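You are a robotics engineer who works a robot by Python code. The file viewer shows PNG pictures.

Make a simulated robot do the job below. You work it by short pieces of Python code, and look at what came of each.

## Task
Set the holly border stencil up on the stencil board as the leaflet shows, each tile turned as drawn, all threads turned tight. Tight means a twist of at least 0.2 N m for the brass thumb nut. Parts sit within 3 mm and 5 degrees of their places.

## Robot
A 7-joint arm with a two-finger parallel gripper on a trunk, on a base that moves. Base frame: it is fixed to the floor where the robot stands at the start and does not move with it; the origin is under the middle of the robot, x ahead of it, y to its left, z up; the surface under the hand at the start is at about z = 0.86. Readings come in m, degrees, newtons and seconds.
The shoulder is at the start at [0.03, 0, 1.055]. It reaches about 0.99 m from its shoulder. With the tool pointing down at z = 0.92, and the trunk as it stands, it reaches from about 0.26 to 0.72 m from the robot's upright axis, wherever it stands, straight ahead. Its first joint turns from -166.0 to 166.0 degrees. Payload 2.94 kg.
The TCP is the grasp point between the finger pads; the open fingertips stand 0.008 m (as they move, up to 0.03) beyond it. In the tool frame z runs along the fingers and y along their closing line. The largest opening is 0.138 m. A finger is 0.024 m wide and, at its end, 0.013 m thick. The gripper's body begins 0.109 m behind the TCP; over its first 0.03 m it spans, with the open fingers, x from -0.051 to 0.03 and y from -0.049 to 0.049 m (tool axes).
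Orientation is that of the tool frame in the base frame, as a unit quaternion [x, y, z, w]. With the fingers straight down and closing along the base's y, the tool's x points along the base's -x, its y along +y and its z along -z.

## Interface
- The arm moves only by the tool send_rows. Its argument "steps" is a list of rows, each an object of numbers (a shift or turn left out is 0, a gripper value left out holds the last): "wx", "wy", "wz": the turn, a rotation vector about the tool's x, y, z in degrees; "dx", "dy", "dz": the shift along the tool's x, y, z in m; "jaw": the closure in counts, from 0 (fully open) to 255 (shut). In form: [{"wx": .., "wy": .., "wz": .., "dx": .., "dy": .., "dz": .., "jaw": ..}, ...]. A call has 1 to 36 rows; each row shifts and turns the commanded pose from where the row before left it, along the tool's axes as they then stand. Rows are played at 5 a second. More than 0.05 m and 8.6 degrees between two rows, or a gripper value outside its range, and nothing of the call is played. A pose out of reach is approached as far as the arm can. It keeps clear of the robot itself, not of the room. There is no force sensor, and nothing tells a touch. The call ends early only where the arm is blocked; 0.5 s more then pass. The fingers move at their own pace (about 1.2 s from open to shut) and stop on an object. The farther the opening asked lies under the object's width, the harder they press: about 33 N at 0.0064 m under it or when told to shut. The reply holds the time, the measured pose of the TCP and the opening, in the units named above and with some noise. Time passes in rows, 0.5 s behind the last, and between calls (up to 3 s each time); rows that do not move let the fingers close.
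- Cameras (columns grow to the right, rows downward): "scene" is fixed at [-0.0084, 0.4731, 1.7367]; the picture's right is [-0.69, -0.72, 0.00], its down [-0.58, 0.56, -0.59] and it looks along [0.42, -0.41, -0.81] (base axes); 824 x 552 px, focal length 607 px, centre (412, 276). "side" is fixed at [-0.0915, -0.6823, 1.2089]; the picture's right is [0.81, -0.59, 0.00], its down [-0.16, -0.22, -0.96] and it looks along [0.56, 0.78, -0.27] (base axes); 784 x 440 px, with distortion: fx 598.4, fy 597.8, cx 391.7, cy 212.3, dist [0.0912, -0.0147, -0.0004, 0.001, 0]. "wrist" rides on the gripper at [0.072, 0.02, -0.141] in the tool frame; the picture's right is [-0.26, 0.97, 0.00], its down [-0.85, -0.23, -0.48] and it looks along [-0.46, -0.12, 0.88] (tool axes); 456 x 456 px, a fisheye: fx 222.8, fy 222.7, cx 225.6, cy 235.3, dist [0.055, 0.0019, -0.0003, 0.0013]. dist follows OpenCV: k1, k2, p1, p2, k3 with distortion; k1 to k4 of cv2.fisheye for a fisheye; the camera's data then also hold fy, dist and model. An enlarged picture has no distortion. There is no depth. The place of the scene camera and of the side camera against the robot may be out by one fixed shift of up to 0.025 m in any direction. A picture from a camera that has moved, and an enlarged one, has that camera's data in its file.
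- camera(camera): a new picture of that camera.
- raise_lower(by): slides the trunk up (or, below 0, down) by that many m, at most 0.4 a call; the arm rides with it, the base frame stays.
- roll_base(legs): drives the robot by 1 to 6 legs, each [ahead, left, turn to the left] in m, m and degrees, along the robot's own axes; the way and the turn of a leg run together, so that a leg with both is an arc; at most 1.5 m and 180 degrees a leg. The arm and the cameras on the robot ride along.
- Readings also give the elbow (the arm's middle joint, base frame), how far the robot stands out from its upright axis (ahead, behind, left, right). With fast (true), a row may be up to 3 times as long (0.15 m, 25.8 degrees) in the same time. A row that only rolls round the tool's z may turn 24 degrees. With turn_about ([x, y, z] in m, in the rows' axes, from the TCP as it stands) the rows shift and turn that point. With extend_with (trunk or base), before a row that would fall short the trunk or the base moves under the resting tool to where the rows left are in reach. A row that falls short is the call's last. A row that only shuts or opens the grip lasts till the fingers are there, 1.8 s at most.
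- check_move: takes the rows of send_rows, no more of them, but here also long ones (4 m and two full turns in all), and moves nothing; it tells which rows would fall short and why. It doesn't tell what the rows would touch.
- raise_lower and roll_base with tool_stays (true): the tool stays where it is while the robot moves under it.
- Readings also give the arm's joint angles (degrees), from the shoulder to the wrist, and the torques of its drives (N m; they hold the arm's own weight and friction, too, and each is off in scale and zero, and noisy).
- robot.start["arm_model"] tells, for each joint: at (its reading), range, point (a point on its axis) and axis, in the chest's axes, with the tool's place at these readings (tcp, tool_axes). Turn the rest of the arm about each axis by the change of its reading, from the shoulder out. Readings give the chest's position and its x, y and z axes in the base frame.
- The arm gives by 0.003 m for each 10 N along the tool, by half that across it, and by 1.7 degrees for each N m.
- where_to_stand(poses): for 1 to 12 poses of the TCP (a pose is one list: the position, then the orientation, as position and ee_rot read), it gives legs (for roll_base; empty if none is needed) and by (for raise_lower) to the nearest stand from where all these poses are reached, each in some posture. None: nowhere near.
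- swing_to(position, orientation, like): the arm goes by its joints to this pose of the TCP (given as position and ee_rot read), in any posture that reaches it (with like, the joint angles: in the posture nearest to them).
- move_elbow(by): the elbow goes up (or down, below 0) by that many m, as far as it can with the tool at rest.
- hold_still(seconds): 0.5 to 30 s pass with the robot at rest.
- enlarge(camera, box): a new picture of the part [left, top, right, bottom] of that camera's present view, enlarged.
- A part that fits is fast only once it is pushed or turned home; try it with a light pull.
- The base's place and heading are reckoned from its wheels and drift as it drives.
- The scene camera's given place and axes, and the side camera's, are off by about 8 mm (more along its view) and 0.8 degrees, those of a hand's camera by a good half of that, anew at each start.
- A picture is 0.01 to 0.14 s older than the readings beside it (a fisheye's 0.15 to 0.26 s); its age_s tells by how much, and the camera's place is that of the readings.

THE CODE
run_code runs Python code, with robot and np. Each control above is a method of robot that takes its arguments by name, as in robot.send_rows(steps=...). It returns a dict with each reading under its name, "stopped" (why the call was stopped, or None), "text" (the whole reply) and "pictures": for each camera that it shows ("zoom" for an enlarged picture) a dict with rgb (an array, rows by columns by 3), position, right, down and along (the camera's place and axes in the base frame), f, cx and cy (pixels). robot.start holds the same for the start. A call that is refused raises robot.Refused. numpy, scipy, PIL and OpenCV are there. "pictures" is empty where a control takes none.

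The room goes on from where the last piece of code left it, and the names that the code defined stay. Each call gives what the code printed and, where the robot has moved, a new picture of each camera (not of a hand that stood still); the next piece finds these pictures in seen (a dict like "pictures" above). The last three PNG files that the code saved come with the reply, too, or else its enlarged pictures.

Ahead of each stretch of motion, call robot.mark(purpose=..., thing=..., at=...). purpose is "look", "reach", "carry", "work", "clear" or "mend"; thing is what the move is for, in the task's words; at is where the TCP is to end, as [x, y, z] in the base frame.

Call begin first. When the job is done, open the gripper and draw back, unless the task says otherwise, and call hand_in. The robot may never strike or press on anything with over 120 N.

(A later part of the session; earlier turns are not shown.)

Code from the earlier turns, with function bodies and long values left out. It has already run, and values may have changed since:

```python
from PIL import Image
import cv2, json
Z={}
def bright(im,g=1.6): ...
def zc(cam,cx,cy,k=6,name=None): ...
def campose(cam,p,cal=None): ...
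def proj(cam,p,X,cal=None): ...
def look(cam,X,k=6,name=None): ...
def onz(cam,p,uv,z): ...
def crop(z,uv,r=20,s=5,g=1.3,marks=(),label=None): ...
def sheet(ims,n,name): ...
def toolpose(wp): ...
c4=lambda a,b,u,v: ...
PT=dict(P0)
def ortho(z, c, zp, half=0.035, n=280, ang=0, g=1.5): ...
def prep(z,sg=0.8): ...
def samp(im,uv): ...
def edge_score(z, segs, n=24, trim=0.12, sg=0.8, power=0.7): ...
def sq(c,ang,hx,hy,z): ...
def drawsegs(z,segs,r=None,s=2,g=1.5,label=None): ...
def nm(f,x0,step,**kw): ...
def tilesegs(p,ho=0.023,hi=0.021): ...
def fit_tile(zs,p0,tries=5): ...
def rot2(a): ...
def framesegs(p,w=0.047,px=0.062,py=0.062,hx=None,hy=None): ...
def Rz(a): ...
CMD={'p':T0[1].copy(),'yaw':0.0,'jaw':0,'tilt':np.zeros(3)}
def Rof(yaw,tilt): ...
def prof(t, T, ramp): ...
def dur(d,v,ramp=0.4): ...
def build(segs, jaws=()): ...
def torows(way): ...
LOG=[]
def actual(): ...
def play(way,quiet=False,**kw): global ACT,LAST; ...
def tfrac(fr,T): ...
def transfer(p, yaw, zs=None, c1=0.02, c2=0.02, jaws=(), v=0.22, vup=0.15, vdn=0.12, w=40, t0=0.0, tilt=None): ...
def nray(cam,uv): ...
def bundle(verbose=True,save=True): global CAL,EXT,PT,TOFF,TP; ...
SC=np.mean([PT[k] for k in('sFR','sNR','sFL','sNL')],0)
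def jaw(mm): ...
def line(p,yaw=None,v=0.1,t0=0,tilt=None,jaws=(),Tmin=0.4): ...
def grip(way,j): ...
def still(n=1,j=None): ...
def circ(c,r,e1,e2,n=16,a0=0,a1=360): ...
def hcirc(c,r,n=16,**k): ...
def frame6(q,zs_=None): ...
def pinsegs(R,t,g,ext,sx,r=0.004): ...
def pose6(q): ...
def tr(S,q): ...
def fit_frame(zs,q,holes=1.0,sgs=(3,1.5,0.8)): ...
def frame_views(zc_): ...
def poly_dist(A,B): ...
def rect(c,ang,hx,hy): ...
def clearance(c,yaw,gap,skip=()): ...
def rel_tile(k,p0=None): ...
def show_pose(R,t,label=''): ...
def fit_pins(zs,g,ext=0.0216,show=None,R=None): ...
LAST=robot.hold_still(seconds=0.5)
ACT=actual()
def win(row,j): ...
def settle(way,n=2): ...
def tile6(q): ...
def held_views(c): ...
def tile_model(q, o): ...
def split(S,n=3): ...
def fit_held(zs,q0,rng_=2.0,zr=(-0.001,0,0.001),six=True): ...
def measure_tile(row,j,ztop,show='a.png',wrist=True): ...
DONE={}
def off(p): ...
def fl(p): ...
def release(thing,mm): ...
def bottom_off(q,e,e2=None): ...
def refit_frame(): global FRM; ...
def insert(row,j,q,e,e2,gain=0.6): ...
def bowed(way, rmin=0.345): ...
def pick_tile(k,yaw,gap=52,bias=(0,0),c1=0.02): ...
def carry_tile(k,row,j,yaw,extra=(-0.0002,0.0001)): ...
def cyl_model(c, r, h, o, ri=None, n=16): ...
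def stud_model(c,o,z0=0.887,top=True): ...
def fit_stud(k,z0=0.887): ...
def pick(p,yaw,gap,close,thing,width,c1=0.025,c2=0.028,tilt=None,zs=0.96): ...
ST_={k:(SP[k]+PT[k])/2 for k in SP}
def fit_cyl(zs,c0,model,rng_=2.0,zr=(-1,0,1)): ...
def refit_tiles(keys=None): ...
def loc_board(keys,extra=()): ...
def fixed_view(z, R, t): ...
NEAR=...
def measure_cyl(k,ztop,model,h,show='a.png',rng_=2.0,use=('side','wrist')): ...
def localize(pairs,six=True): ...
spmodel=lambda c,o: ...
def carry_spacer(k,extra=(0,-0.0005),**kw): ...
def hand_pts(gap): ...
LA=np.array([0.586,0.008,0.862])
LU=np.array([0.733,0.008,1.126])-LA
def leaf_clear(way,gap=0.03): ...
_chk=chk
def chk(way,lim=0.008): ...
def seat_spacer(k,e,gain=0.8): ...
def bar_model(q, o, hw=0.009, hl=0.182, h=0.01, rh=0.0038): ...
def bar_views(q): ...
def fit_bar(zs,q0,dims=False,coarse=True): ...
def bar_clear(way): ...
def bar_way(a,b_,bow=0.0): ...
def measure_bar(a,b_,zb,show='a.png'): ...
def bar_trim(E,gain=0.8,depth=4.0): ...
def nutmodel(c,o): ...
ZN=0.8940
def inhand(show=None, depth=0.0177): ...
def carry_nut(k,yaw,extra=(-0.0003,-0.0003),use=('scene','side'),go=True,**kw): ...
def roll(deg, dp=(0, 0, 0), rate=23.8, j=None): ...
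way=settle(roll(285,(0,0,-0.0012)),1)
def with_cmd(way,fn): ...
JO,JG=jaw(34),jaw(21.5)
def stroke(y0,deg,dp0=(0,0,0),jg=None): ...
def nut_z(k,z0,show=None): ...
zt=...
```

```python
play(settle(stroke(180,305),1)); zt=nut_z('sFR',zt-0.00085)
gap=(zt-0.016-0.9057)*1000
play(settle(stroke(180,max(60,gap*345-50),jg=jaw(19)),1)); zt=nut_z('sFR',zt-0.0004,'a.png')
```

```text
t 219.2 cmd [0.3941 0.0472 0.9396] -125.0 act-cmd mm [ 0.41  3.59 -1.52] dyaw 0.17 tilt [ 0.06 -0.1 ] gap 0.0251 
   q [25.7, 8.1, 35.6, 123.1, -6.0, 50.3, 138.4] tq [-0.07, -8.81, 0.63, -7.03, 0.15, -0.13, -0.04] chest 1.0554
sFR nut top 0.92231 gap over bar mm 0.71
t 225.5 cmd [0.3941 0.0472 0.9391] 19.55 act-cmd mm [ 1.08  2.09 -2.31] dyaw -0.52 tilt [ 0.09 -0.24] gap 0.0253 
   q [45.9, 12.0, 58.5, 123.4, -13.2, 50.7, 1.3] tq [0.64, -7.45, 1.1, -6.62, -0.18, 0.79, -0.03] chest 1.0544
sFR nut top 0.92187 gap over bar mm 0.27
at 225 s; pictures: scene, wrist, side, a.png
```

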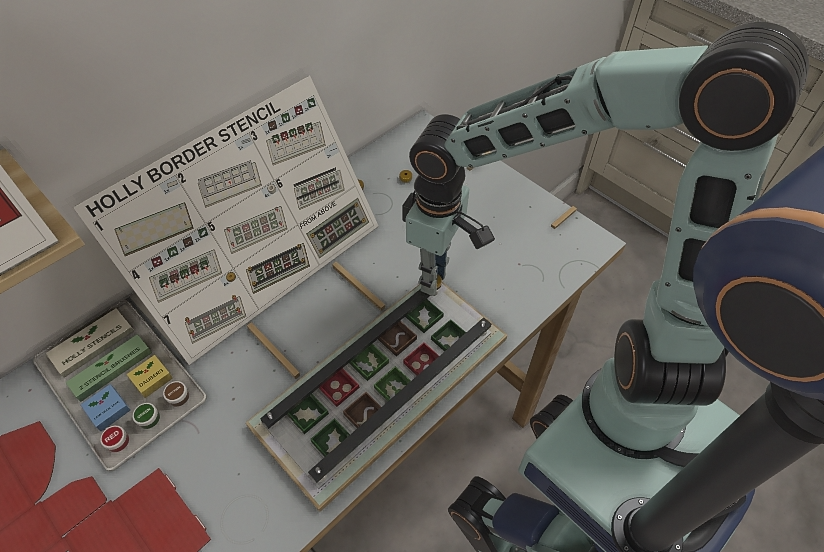

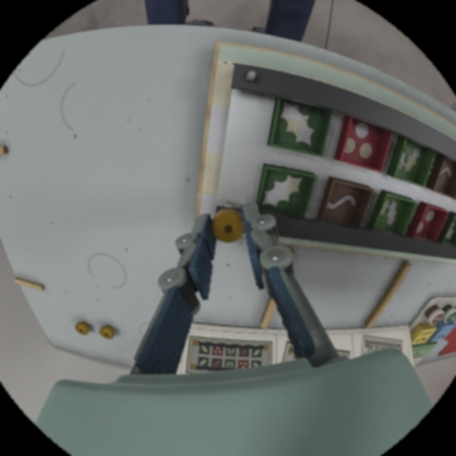

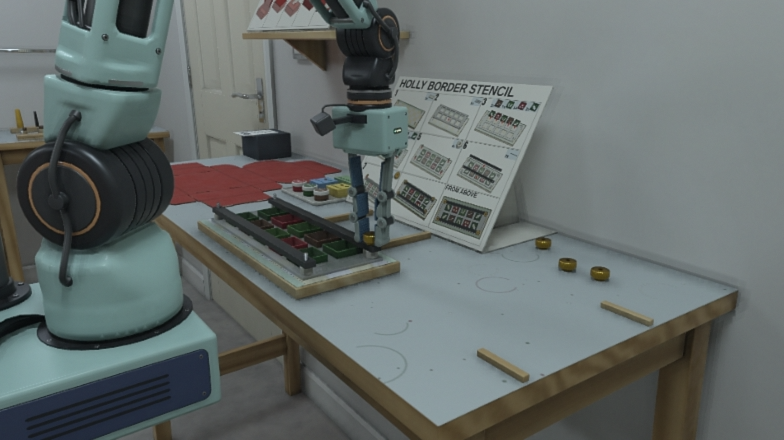

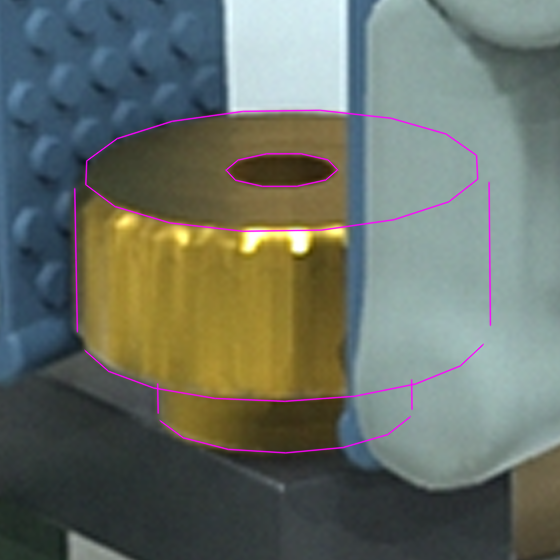

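```python
base=np.mean([l['joint torques'][6] for l in LOG[:-8]]); print('idle',base,np.std([l['joint torques'][6] for l in LOG[:-8]]))
for i in range(6):
    r=play(roll(25,(0,0,-0.00003)),quiet=True); tq=r['joint torques'][6]-base
    print(round(CMD['yaw'],1),'torque',round(tq,2),'lag',round(ACT[1]-CMD['yaw'],2),'gap',r['finger_gap'],r['joint torques'])
    if abs(tq)>0.15: break
zt=nut_z('sFR',zt,'a.png')
```

```text
idle -0.07480519480519482 0.027332031995700556
-5.4 torque 0.03 lag -0.43 gap 0.0253 [0.84, -8.15, 0.58, -6.52, -0.11, 0.56, -0.04]
-30.4 torque 0.05 lag 0.12 gap 0.0253 [-0.57, -8.31, 2.14, -6.9, 0.69, 0.17, -0.02]
-55.4 torque 0.1 lag -0.13 gap 0.0253 [-0.8, -8.68, 1.95, -7.01, 0.68, 0.27, 0.03]
-80.4 torque 0.11 lag -0.05 gap 0.0253 [-0.28, -7.97, 2.1, -7.35, 0.95, 0.35, 0.04]
-105.4 torque 0.07 lag 0.14 gap 0.0256 [0.82, -10.22, 1.08, -8.63, 0.3, -0.14, 0.0]
-130.4 torque 0.17 lag 0.38 gap 0.0252 [0.62, -10.79, 1.2, -9.32, 0.33, -0.54, 0.1]
sFR nut top 0.92143 gap over bar mm -0.17
at 232 s; pictures: scene, wrist, side, a.png
```

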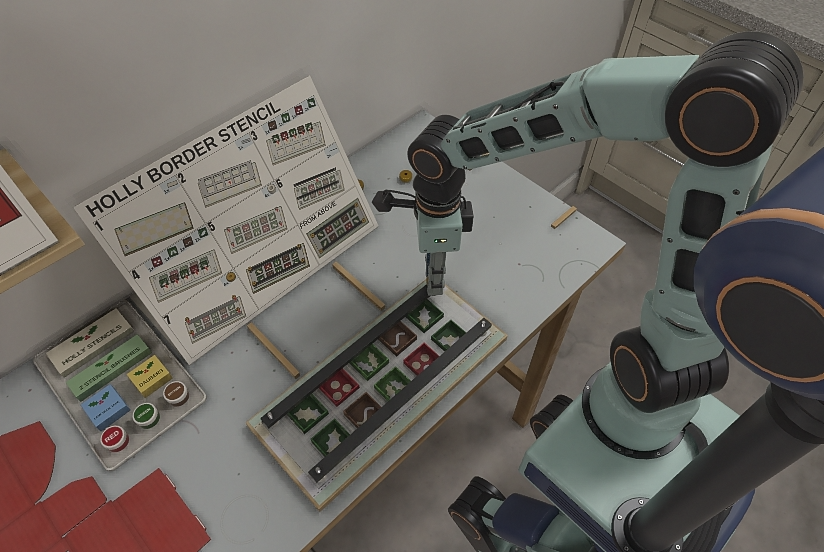

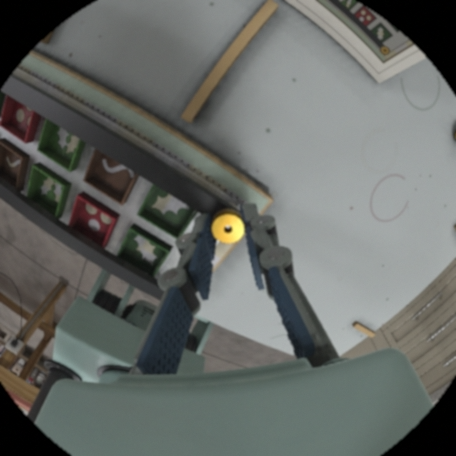

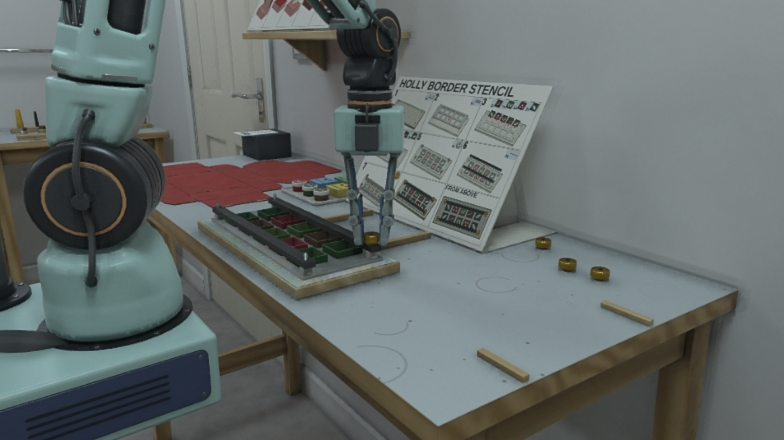

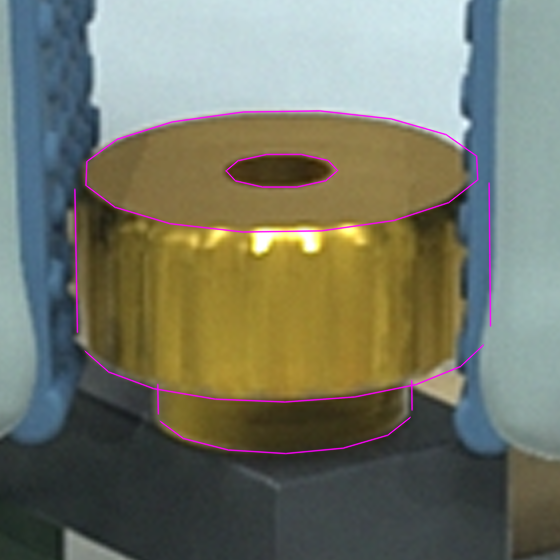

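```python
print([l for l in LAST['text'].split('\n') if 'joints allow' in l],LAST['joint angles'])
for i in range(3):
    r=play(roll(9),quiet=True); tq=r['joint torques'][6]-base
    print(round(CMD['yaw'],1),'torque',round(tq,2),'lag',round(ACT[1]-CMD['yaw'],2),'gap',r['finger_gap'],r['joint torques'],r['joint angles'][6])
    if abs(tq)>0.42: break
zt=nut_z('sFR',zt,'a.png')
```

```text
["joints allow a turn about the tool's z of: [30.0, -360.0]"] [26.4, 8.4, 36.3, 123.3, -6.4, 50.1, 143.9]
-139.4 torque 0.22 lag 0.42 gap 0.0263 [0.31, -10.14, 0.68, -9.71, 0.2, -0.32, 0.15] 152.6
-148.4 torque 0.04 lag -0.03 gap 0.0263 [0.88, -11.72, 0.36, -9.28, -0.28, -0.08, -0.03] 161.4
-157.4 torque 0.13 lag 0.2 gap 0.0252 [0.6, -11.01, 0.52, -9.99, 0.01, -0.12, 0.06] 170.0
sFR nut top 0.92155 gap over bar mm -0.05
at 234 s; pictures: scene, wrist, side, a.png
```

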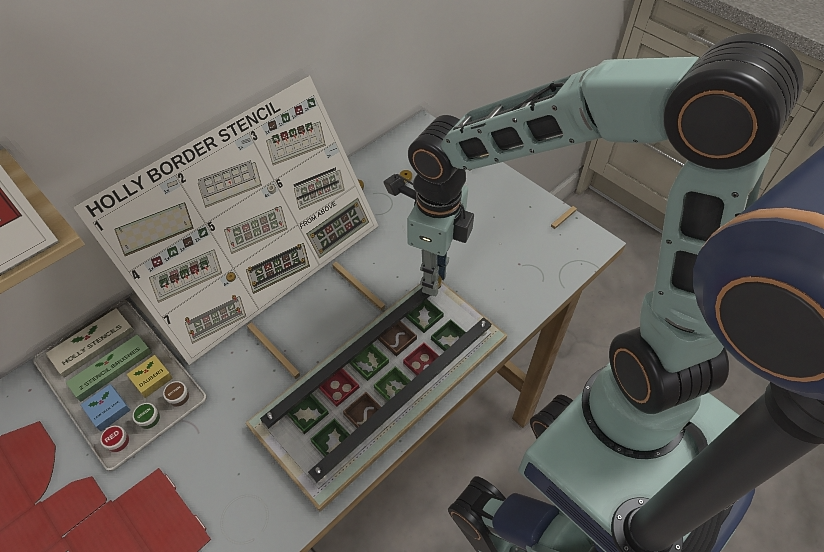

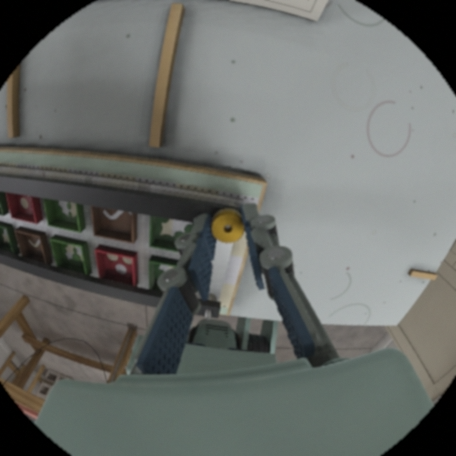

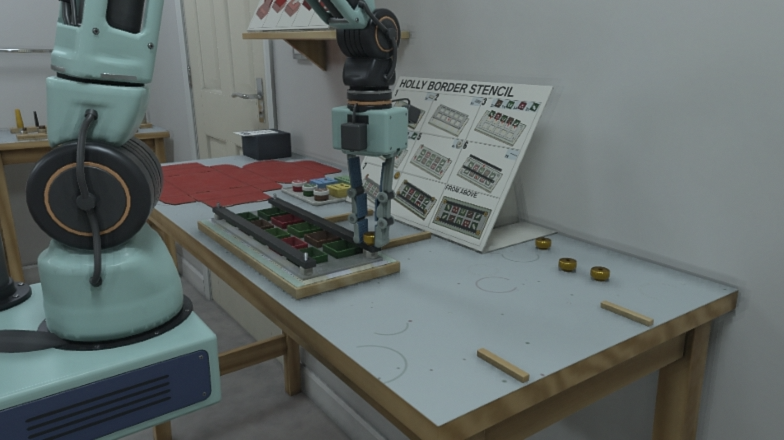

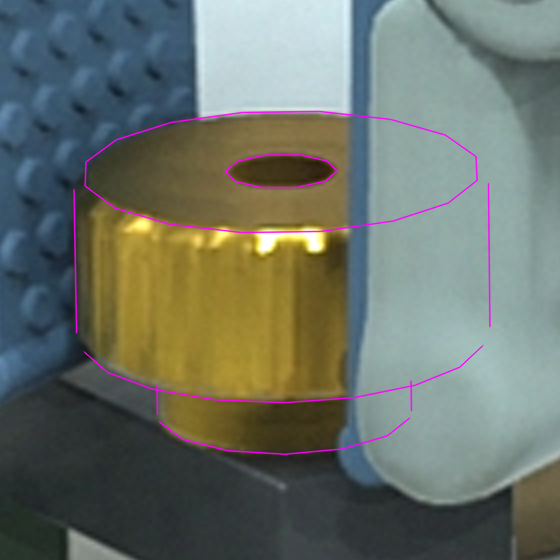

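```python
def knurl(k,zt):
    # brightness round the knurled band, as seen by the side camera
    s=ST_[k]; c=np.r_[s[:2],zt]; z=look('side',c,6); o=campose('side',z)[1]; a0=np.arctan2(*(o-c)[[1,0]])
    a=a0+np.radians(np.linspace(-70,70,561)); h=np.linspace(0.0003,0.0105,60)
    X=np.stack([c[0]+0.0128*np.cos(a)[None]+0*h[:,None],c[1]+0.0128*np.sin(a)[None]+0*h[:,None],zt-h[:,None]+0*a[None]],-1)
    return bright(samp(np.asarray(z['rgb']).astype(np.float32),proj('side',z,X)),1.8)
K=[knurl('sFR',0.9215)]
w=still(1,JO); w=with_cmd(w,lambda:roll(-57)); w=with_cmd(w,lambda:still(1,255))
r=play(w); K.append(knurl('sFR',0.9215))
for i in range(4):
    r=play(roll(2.5),quiet=True); tq=r['joint torques'][6]
    print(round(CMD['yaw'],1),'torque',tq,'lag',round(ACT[1]-CMD['yaw'],2),'gap',r['finger_gap'],r['joint torques'],r['joint angles'][6]); K.append(knurl('sFR',0.9215))
    if tq>0.4: break
Image.fromarray(cv2.resize(np.concatenate(K),None,fx=2,fy=2)).save('a.png')
```

```text
t 236.3 cmd [0.3941 0.0472 0.9389] -100.45 act-cmd mm [0.19 1.42 0.33] dyaw 0.06 tilt [ 0.09 -0.22] gap 0.0252 
   q [30.1, 8.4, 40.2, 123.2, -6.9, 50.3, 114.6] tq [-0.37, -8.13, 1.69, -6.02, 0.52, 0.26, 0.02] chest 1.0558
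-102.9 torque 0.27 lag 0.67 gap 0.0252 [-0.28, -8.2, 1.12, -5.88, 0.76, 0.34, 0.27] 116.5
-105.4 torque 0.33 lag 0.83 gap 0.0253 [0.51, -7.3, 0.08, -6.06, 0.19, 0.57, 0.33] 118.9
-107.9 torque 0.27 lag 0.72 gap 0.0253 [0.34, -7.4, 0.47, -6.1, 0.36, 0.61, 0.27] 120.7
-110.4 torque 0.14 lag 0.52 gap 0.0259 [0.4, -8.04, 1.05, -5.75, 0.61, 0.47, 0.14] 123.9
at 238 s; pictures: scene, wrist, side, a.png
```

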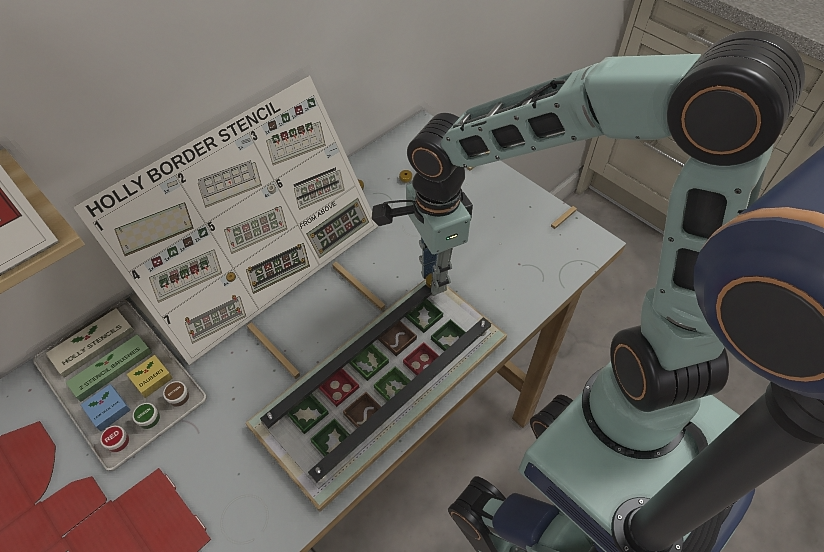

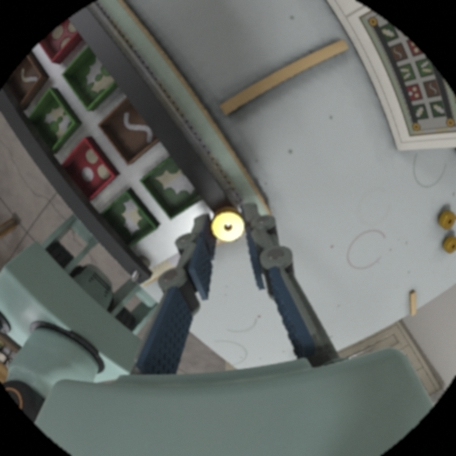

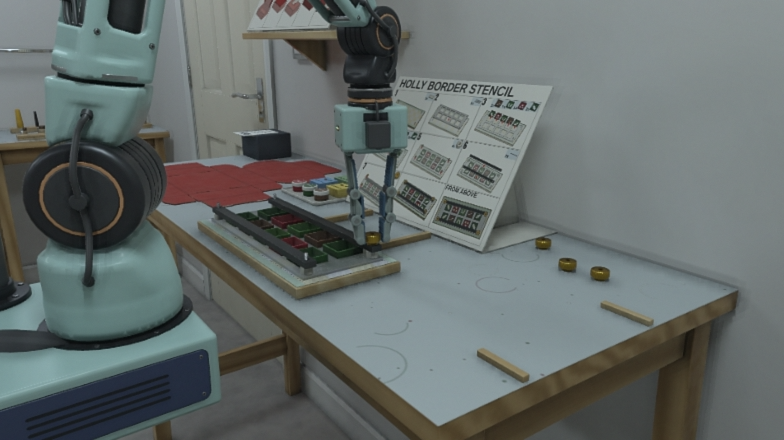

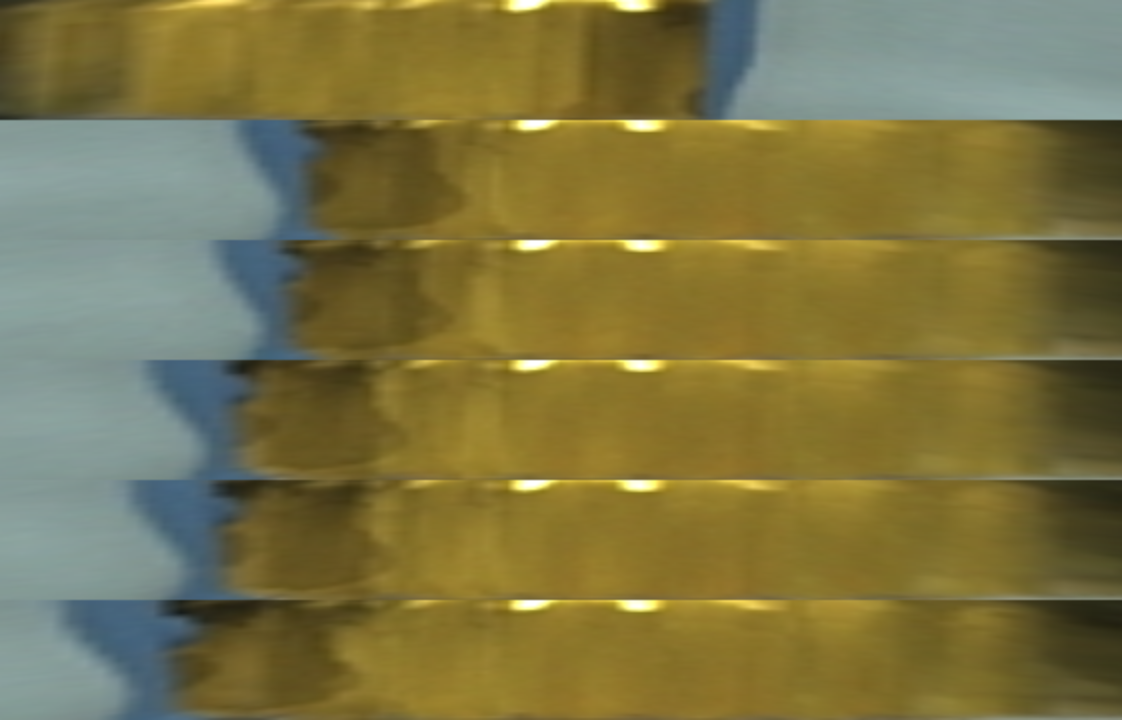

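```python
def pick2(p,yaw,gap,close,thing,width,w=75,c1=0.015,c2=0.03,zs=0.966,tilt=None,lim=0.012,bowv=None):
    p=np.array(p,float)
    def mk(w):
        way=transfer(p-off(p),yaw,zs=zs,c1=c1,c2=c2,vdn=0.1,v=0.2,w=w,jaws=[(-0.201,jaw(gap))],tilt=tilt)
        if bowv is None: return bowed(way)
        a0=CMD['p'][:2]; b0=way[-1][0][:2]; u=[(x[0][:2]-a0)@(b0-a0)/((b0-a0)@(b0-a0)) for x in way]
        return [(x[0]+np.r_[np.array(bowv)*4*f*(1-f),0],)+tuple(x[1:]) for x,f in zip(way,u)]
    way=mk(w); chk(way,lim)
    robot.mark(purpose='reach',thing=thing,at=fl(p))
    try: r=play(grip(settle(way,1),jaw(close)))
    except robot.Refused as ex:
        print('refused:',ex); way=mk(41); chk(way,lim); r=play(grip(settle(way,1),jaw(close)))
    assert abs(LAST['finger_gap']-width)<0.0025,LAST['finger_gap']
release('brass thumb nut',35)
pick2(np.r_[PT['nut2'][:2]+[-0.0003,-0.0006],ZN],70,35,21,'brass thumb nut',0.0256)
print(inhand())
zt=nut_z('sFR',0.9215,'a.png')
BARF={}
for nm_,(a,b_) in{'far':('sFR','sFL'),'near':('sNR','sNL')}.items(): BARF[nm_],E=measure_bar(a,b_,0.8956,'b.png')
```

```text
refused: row 4 steps farther than a row can; nothing moved
t 246.8 cmd [ 0.6399 -0.1225  0.8936] 70.0 act-cmd mm [-0.1   0.62 -0.61] dyaw -0.05 tilt [-0.03  0.11] gap 0.0251 
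   q [38.3, 59.0, 56.1, 66.5, -47.0, 76.6, -56.9] tq [0.35, -19.75, 6.64, -5.69, 0.04, -0.07, -0.07] chest 1.0558
(array([-0.6892,  0.1109, 17.6994]), array([-1.35  , -0.0419, 19.0354]))
sFR nut top 0.9217 gap over bar mm 0.1
[ 0.3957  0.2198  0.9056 90.2911  0.0328  0.0002] 601 
 right hole [  1.08   0.4  -19.41] left hole [ -0.3    0.92 -19.22]
[ 0.2842  0.2185  0.9057 90.0936  0.054   0.0001] 552 
 right hole [  0.85  -0.73 -19.4 ] left hole [  0.54  -0.29 -19.08]
at 247 s; pictures: scene, wrist, side, a.png, b.png
```

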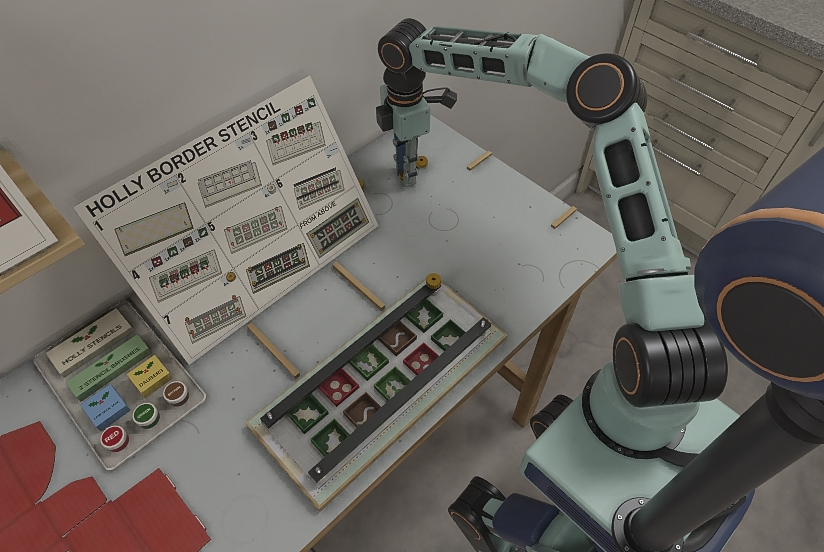

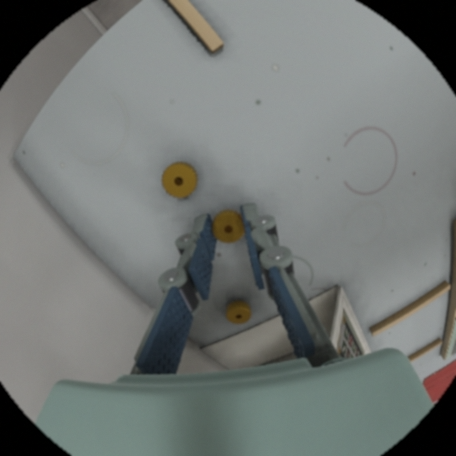

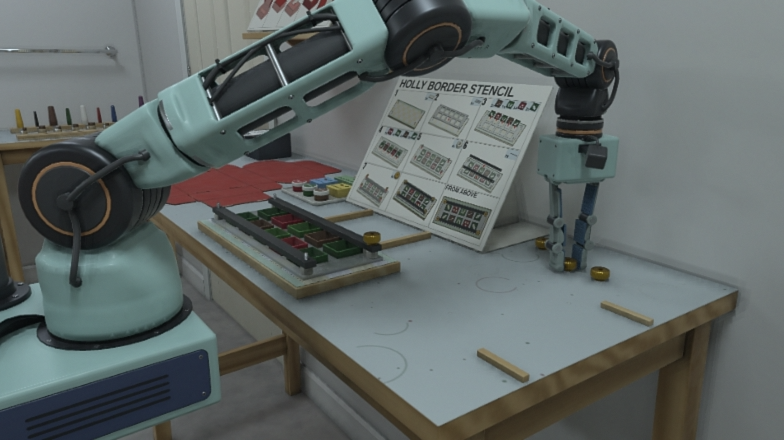

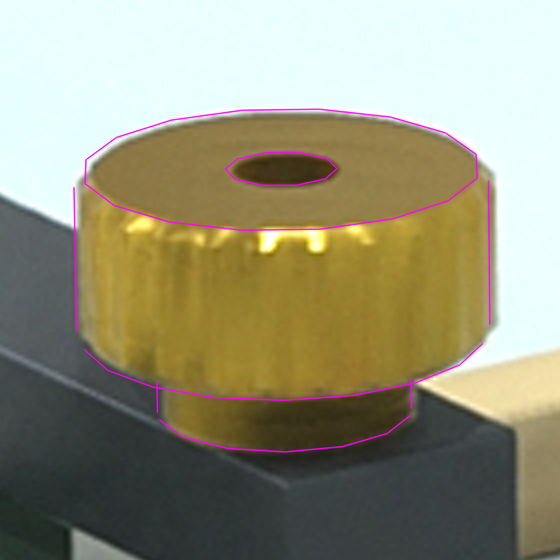

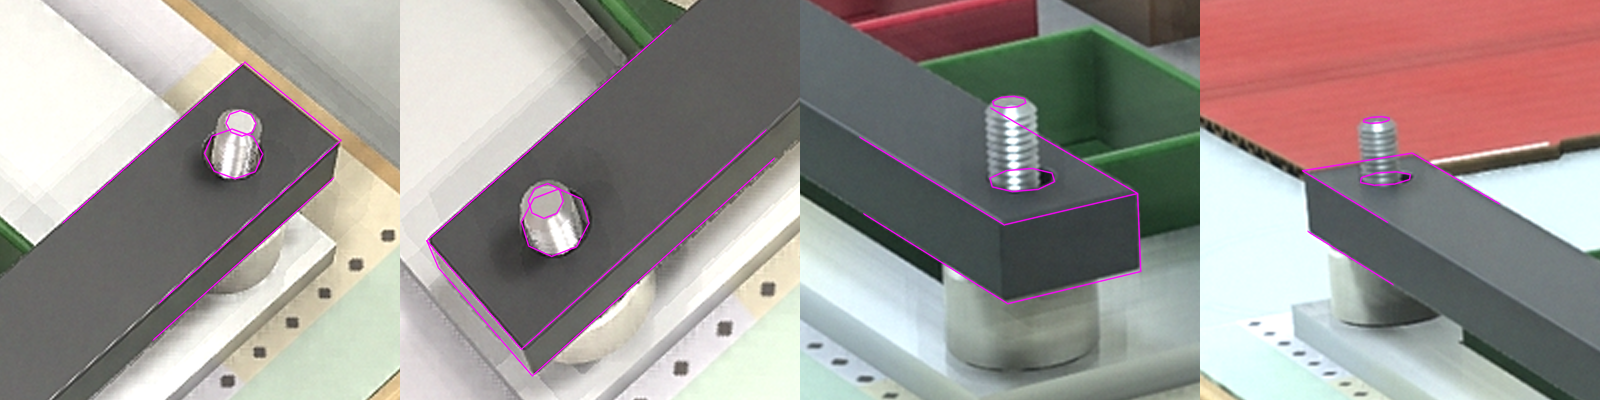

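```python
def refit_stud(k):
    zs=[look(c,ST_[k],6) for c in('scene','side')]
    f=lambda q:sum(edge_score(z,stud_model(np.r_[q,0.9151],campose(z['cam'],z)[1],0.907),n=5,trim=0.1,sg=1.0) for z in zs)
    p,sc=nm(f,ST_[k][:2],[0.0002]*2); print(k,'moved mm',(p-ST_[k][:2])*1000); ST_[k]=np.r_[p,0.9151]
    return [drawsegs(z,stud_model(ST_[k],campose(z['cam'],z)[1],0.907),r=40,s=4) for z in zs]
ims=[]
for k in('sNR','sNL','sFL'): ims+=refit_stud(k)
sheet(ims,6,'a.png')
z=look('wrist',PT['nut4'],5); zs=[z,look('side',PT['nut4'],6),Z['sd5']]
c,sc=fit_cyl([z,Z['sd5']],PT['nut4'],nutmodel,2.0,zr=(0,)); print('nut4',c,PT['nut4'])
z2=zc('wrist',290,320,2.6); z2['cam']='wrist'; im=bright(np.asarray(z2['rgb']).copy(),1.3)
for X in[LA,LA+0.2*LU,LA+0.4*LU,[0.76,0.008,0.863],[0.68,0.008,0.863]]:
    u=proj('wrist',z2,X); cv2.circle(im,(int(u[0]),int(u[1])),2,(255,0,255),-1)
sheet([drawsegs(z,nutmodel(c,campose('wrist',z)[1]),r=114,s=2),im],2,'b.png')
```

```text
sNR moved mm [ 0.2628 -0.0869]
sNL moved mm [0.0057 0.0542]
sFL moved mm [0.2695 0.1487]
nut4 [ 0.6869 -0.0347  0.8775] [ 0.6898 -0.0311  0.8764]
at 247 s; pictures: a.png, b.png
```

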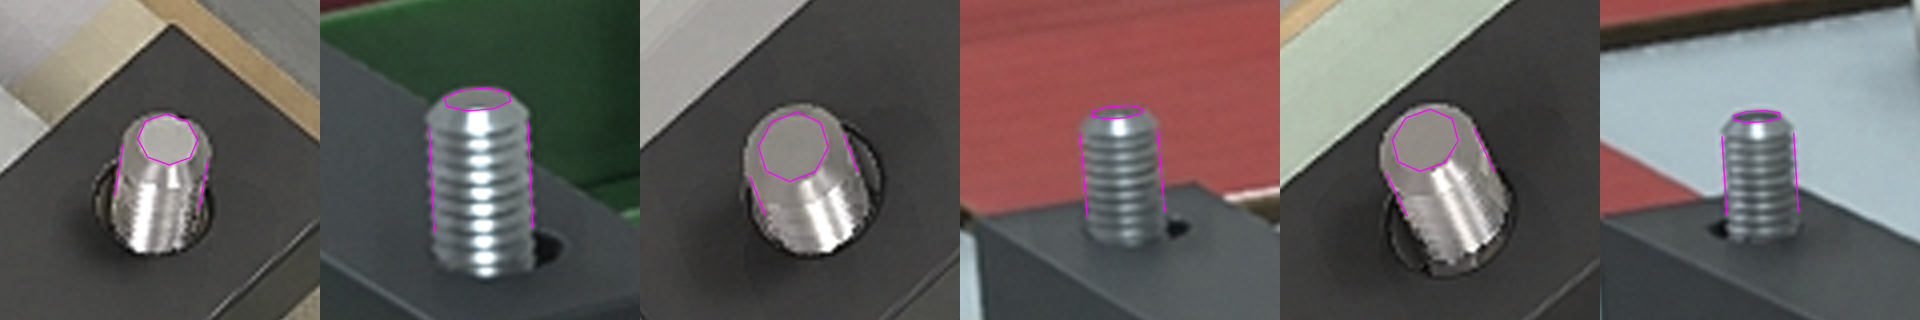

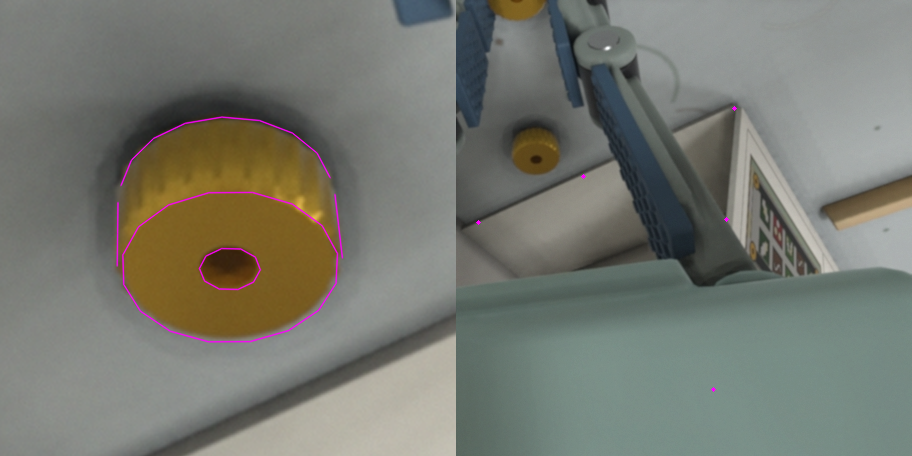

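```python
def board_segs(k):
    s=ST_[k]; out=[]
    for key,d in DONE.items():
        if abs(d[1]-s[1])>0.14: continue
        d=d.copy(); d[2]=0.8956; S=split(tr(tilesegs([0,0,0,0]),d),3); m=S.mean(1)
        out.append(S[(m[:,0]>0.297)&(m[:,0]<0.381)])
    for q in BARF.values():
        S=tr(np.concatenate([split(sq([0,0],0,0.182,0.0088,0)[[0,2]],20),sq([0,0],0,0.182,0.0088,0)[[1,3]]]),q); m=S.mean(1)
        out.append(S[(abs(m[:,1]-s[1])<0.14)&(np.linalg.norm(m[:,:2]-s[:2],axis=1)>0.025)])
    return np.concatenate(out)
def loc_board(keys,extra=()):
    k=[a for a in NEAR if NEAR[a] is keys][0]; s=ST_[k]; S=board_segs(k); sg=np.sign(SC[1]-s[1])
    zs=[look('wrist',[x,s[1]+sg*dy,0.9],2.6) for x,dy in((0.34,0.04),(0.31,0.1),(0.37,0.1))]
    R,t,qq,sc=localize([(z,S) for z in zs])
    z=fixed_view(zs[0],R,t); im=bright(np.asarray(z['rgb']).copy())
    for a,b in proj('wrist',z,S):
        if max(abs(a).max(),abs(b).max())<2000: cv2.line(im,tuple(int(v*16) for v in a),tuple(int(v*16) for v in b),(255,0,255),1,cv2.LINE_AA,4)
    Image.fromarray(im).save('c.png')
    return R,t,qq,sc
c,e=carry_nut('sNL',225,extra=(-0.0003,-0.0002),use=('side','wrist'))
print(inhand())
```

```text
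leaflet clearance mm 29.2
t 252.3 cmd [0.284  0.3877 0.9506] 225.0 act-cmd mm [-0.    1.89 -2.76] dyaw 0.14 tilt [ 0.22 -0.28] gap 0.0251 
   q [-1.5, 53.8, 86.7, 104.0, -55.5, 79.0, -124.0] tq [0.2, -12.7, 8.33, -5.24, 0.11, 0.05, -0.1] chest 1.0547
["joints allow a turn about the tool's z of: [340.0, -60.0]"]
tool true-cmd mm [ 0.21  1.07 -1.24] tilt,dyaw [ 0.2  -0.3   0.05]
off mm (x,y, bottom over stud tip) [ 1.19 -0.26  1.83] 466
(array([-0.7612,  0.1297, 17.6954]), array([-1.2325, -0.0161, 18.6715]))
at 252 s; pictures: scene, wrist, side, c.png, a.png
```

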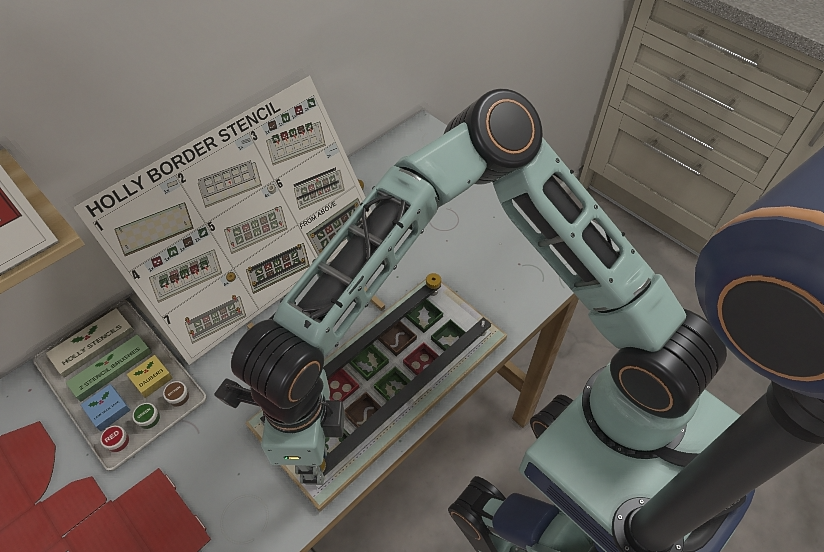

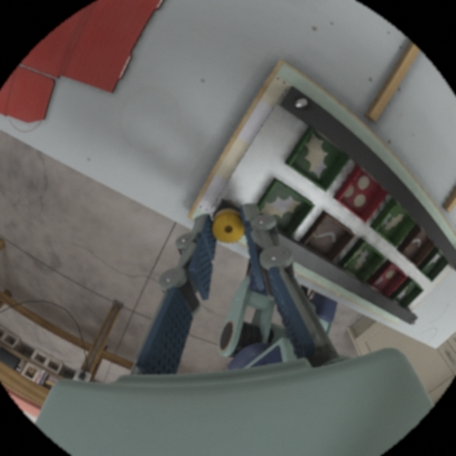

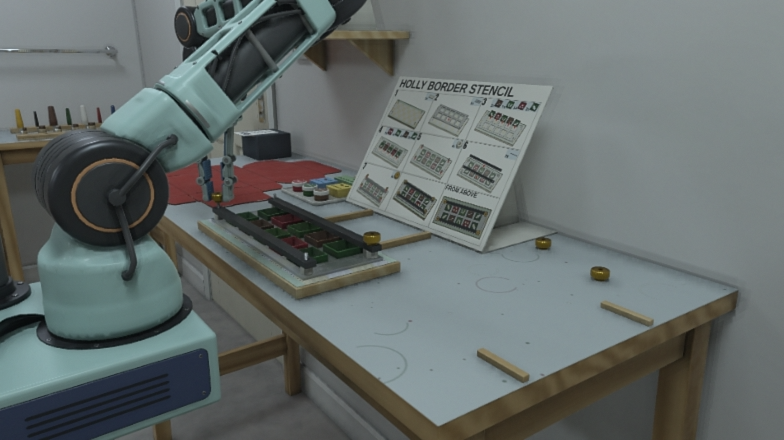

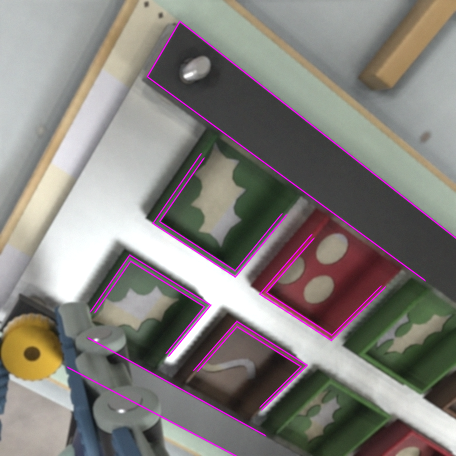

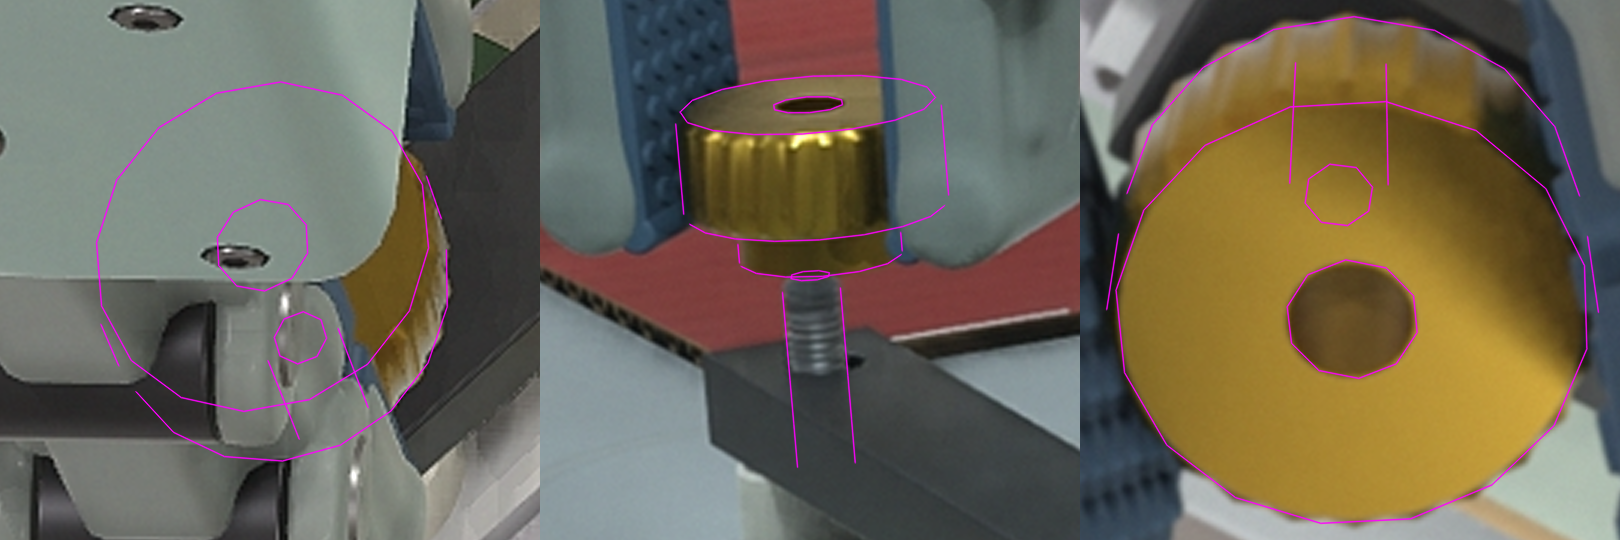

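```python
def set_nut(k,e,use,gain=0.8):
    play(settle(build([(np.r_[-gain*e[:2]*1e-3,0],0,0,0.4),([0,0,-(e[2]+5.9)*1e-3],0,0.2,1.1)]),1))
    c,e=measure_cyl(k,0.9259,nutmodel,0.016,use=use); print(inhand()); return c,e
c,e=set_nut('sNL',e,('side','wrist'))
```

```text
t 254.0 cmd [0.2831 0.3879 0.9429] 225.0 act-cmd mm [-0.9   2.66 -0.82] dyaw -0.04 tilt [ 0.09 -0.34] gap 0.0251 
   q [-1.9, 54.1, 85.9, 104.5, -56.0, 78.3, -123.6] tq [0.47, -13.15, 8.59, -4.95, -0.01, -0.28, -0.08] chest 1.0547
tool true-cmd mm [-0.04  1.43 -0.77] tilt,dyaw [ 0.05 -0.34 -0.02]
off mm (x,y, bottom over stud tip) [ 0.    0.28 -5.36] 451
(array([-0.8016,  0.1002, 17.696 ]), array([-1.2353, -0.0359, 18.6268]))
at 254 s; pictures: scene, wrist, side, c.png, a.png
```

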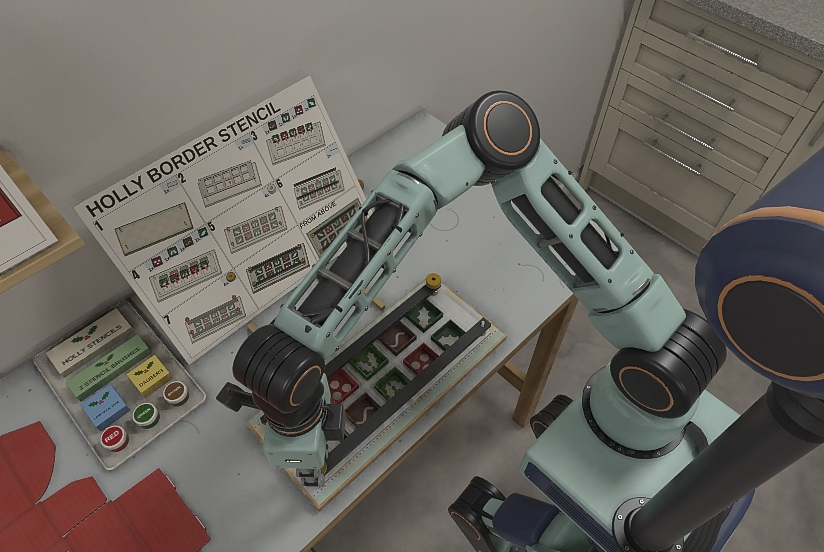

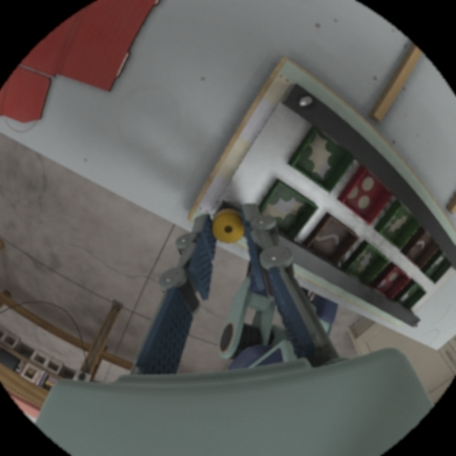

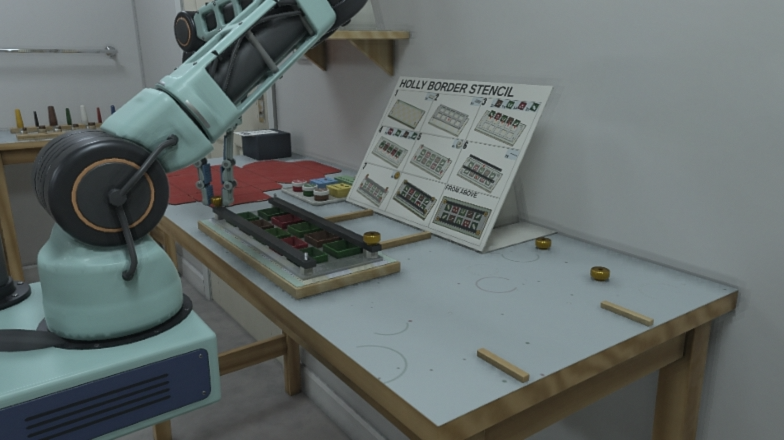

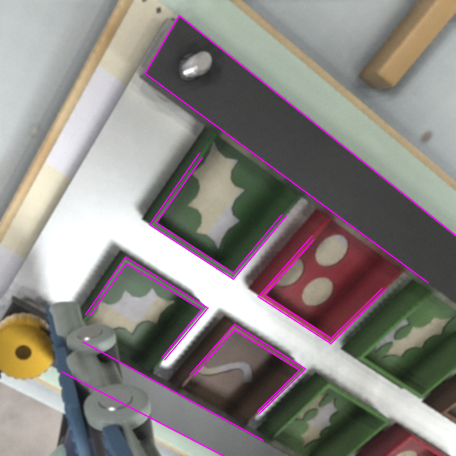

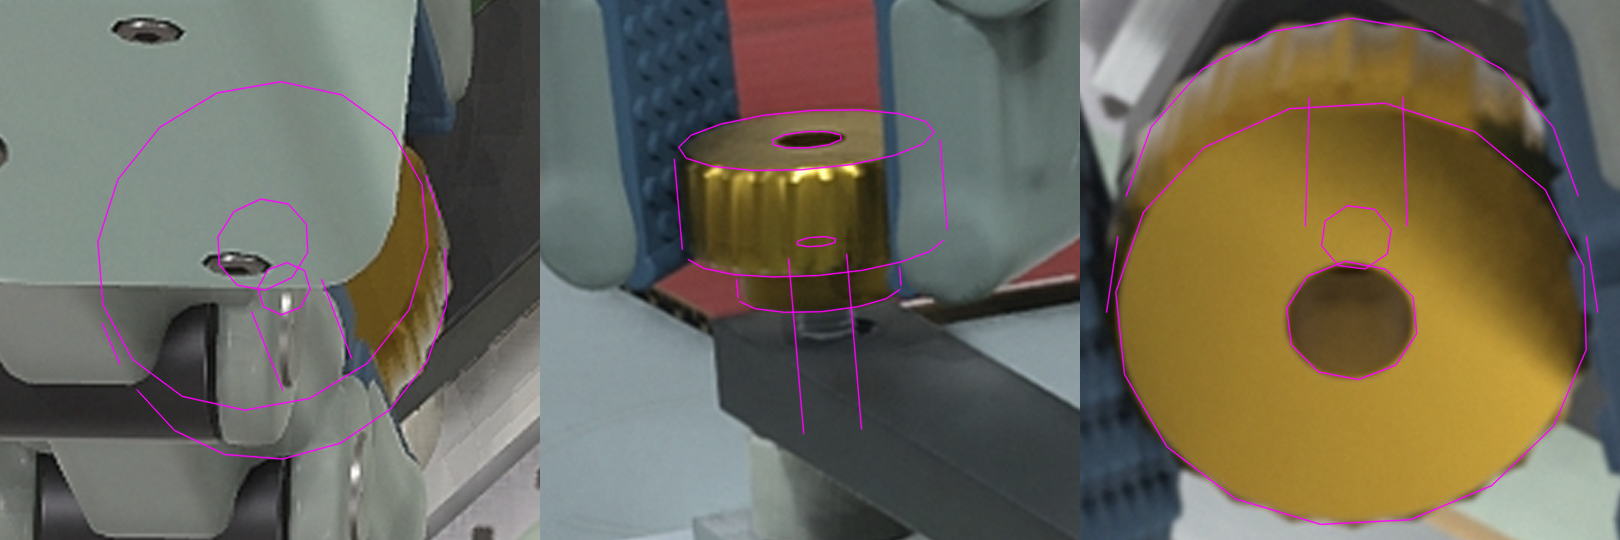

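```python
def run_down(k,y0,deg=315,n=4):
    robot.mark(purpose='work',thing='brass thumb nut',at=fl([ST_[k][0],ST_[k][1],0.939]))
    zt=nut_z(k,0.9258)
    for i in range(n):
        way=settle(roll(CMD['yaw']-(y0-deg),(0,0,-0.0011)) if i==0 else stroke(y0,deg,(0,0,0.0006) if i==1 else (0,0,0),jg=jaw(21)),1)
        _chk(way); play(way)
        z1=nut_z(k,zt-0.00087,'a.png'); d=(zt-z1)*1000; zt=z1
        if d<0.5: print('did not draw down',d); break
    return zt
zt=run_down('sNL',225)
```

```text
sNL nut top 0.9258 gap over bar mm 4.2
t 257.4 cmd [0.2831 0.3879 0.9418] -90.0 act-cmd mm [ 0.29  2.93 -0.8 ] dyaw 0.04 tilt [ 0.03 -0.25] gap 0.0251 
   q [-38.9, 21.2, 22.3, 104.4, -9.6, 56.0, 155.1] tq [0.07, -13.03, 1.25, -7.46, 0.19, 0.02, -0.05] chest 1.0549
sNL nut top 0.92493 gap over bar mm 3.33
t 265.3 cmd [0.2831 0.3879 0.9415] -90.0 act-cmd mm [-0.34  2.67 -0.49] dyaw -0.01 tilt [ 0.2 -0.1] gap 0.026 
   q [-38.9, 21.2, 22.2, 104.7, -9.6, 55.6, 155.1] tq [0.36, -12.88, 1.16, -7.34, 0.13, 0.05, -0.02] chest 1.0548
sNL nut top 0.92398 gap over bar mm 2.38
t 273.1 cmd [0.2831 0.3879 0.9406] -90.0 act-cmd mm [ 0.95  2.86 -2.55] dyaw 0.0 tilt [ 0.24 -0.09] gap 0.0252 
   q [-39.2, 21.4, 21.8, 104.7, -9.4, 55.5, 154.9] tq [0.13, -13.2, 1.17, -7.43, 0.11, 0.02, -0.02] chest 1.0544
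sNL nut top 0.92311 gap over bar mm 1.51
t 280.8 cmd [0.2831 0.3879 0.9397] -90.0 act-cmd mm [-0.18  2.49 -2.1 ] dyaw -0.08 tilt [-0.   -0.16] gap 0.0259 
   q [-40.5, 21.4, 20.3, 104.5, -9.0, 55.6, 154.7] tq [0.78, -13.9, 1.21, -6.97, 0.18, -0.12, -0.03] chest 1.0549
sNL nut top 0.92232 gap over bar mm 0.72
at 281 s; pictures: scene, wrist, side, a.png
```

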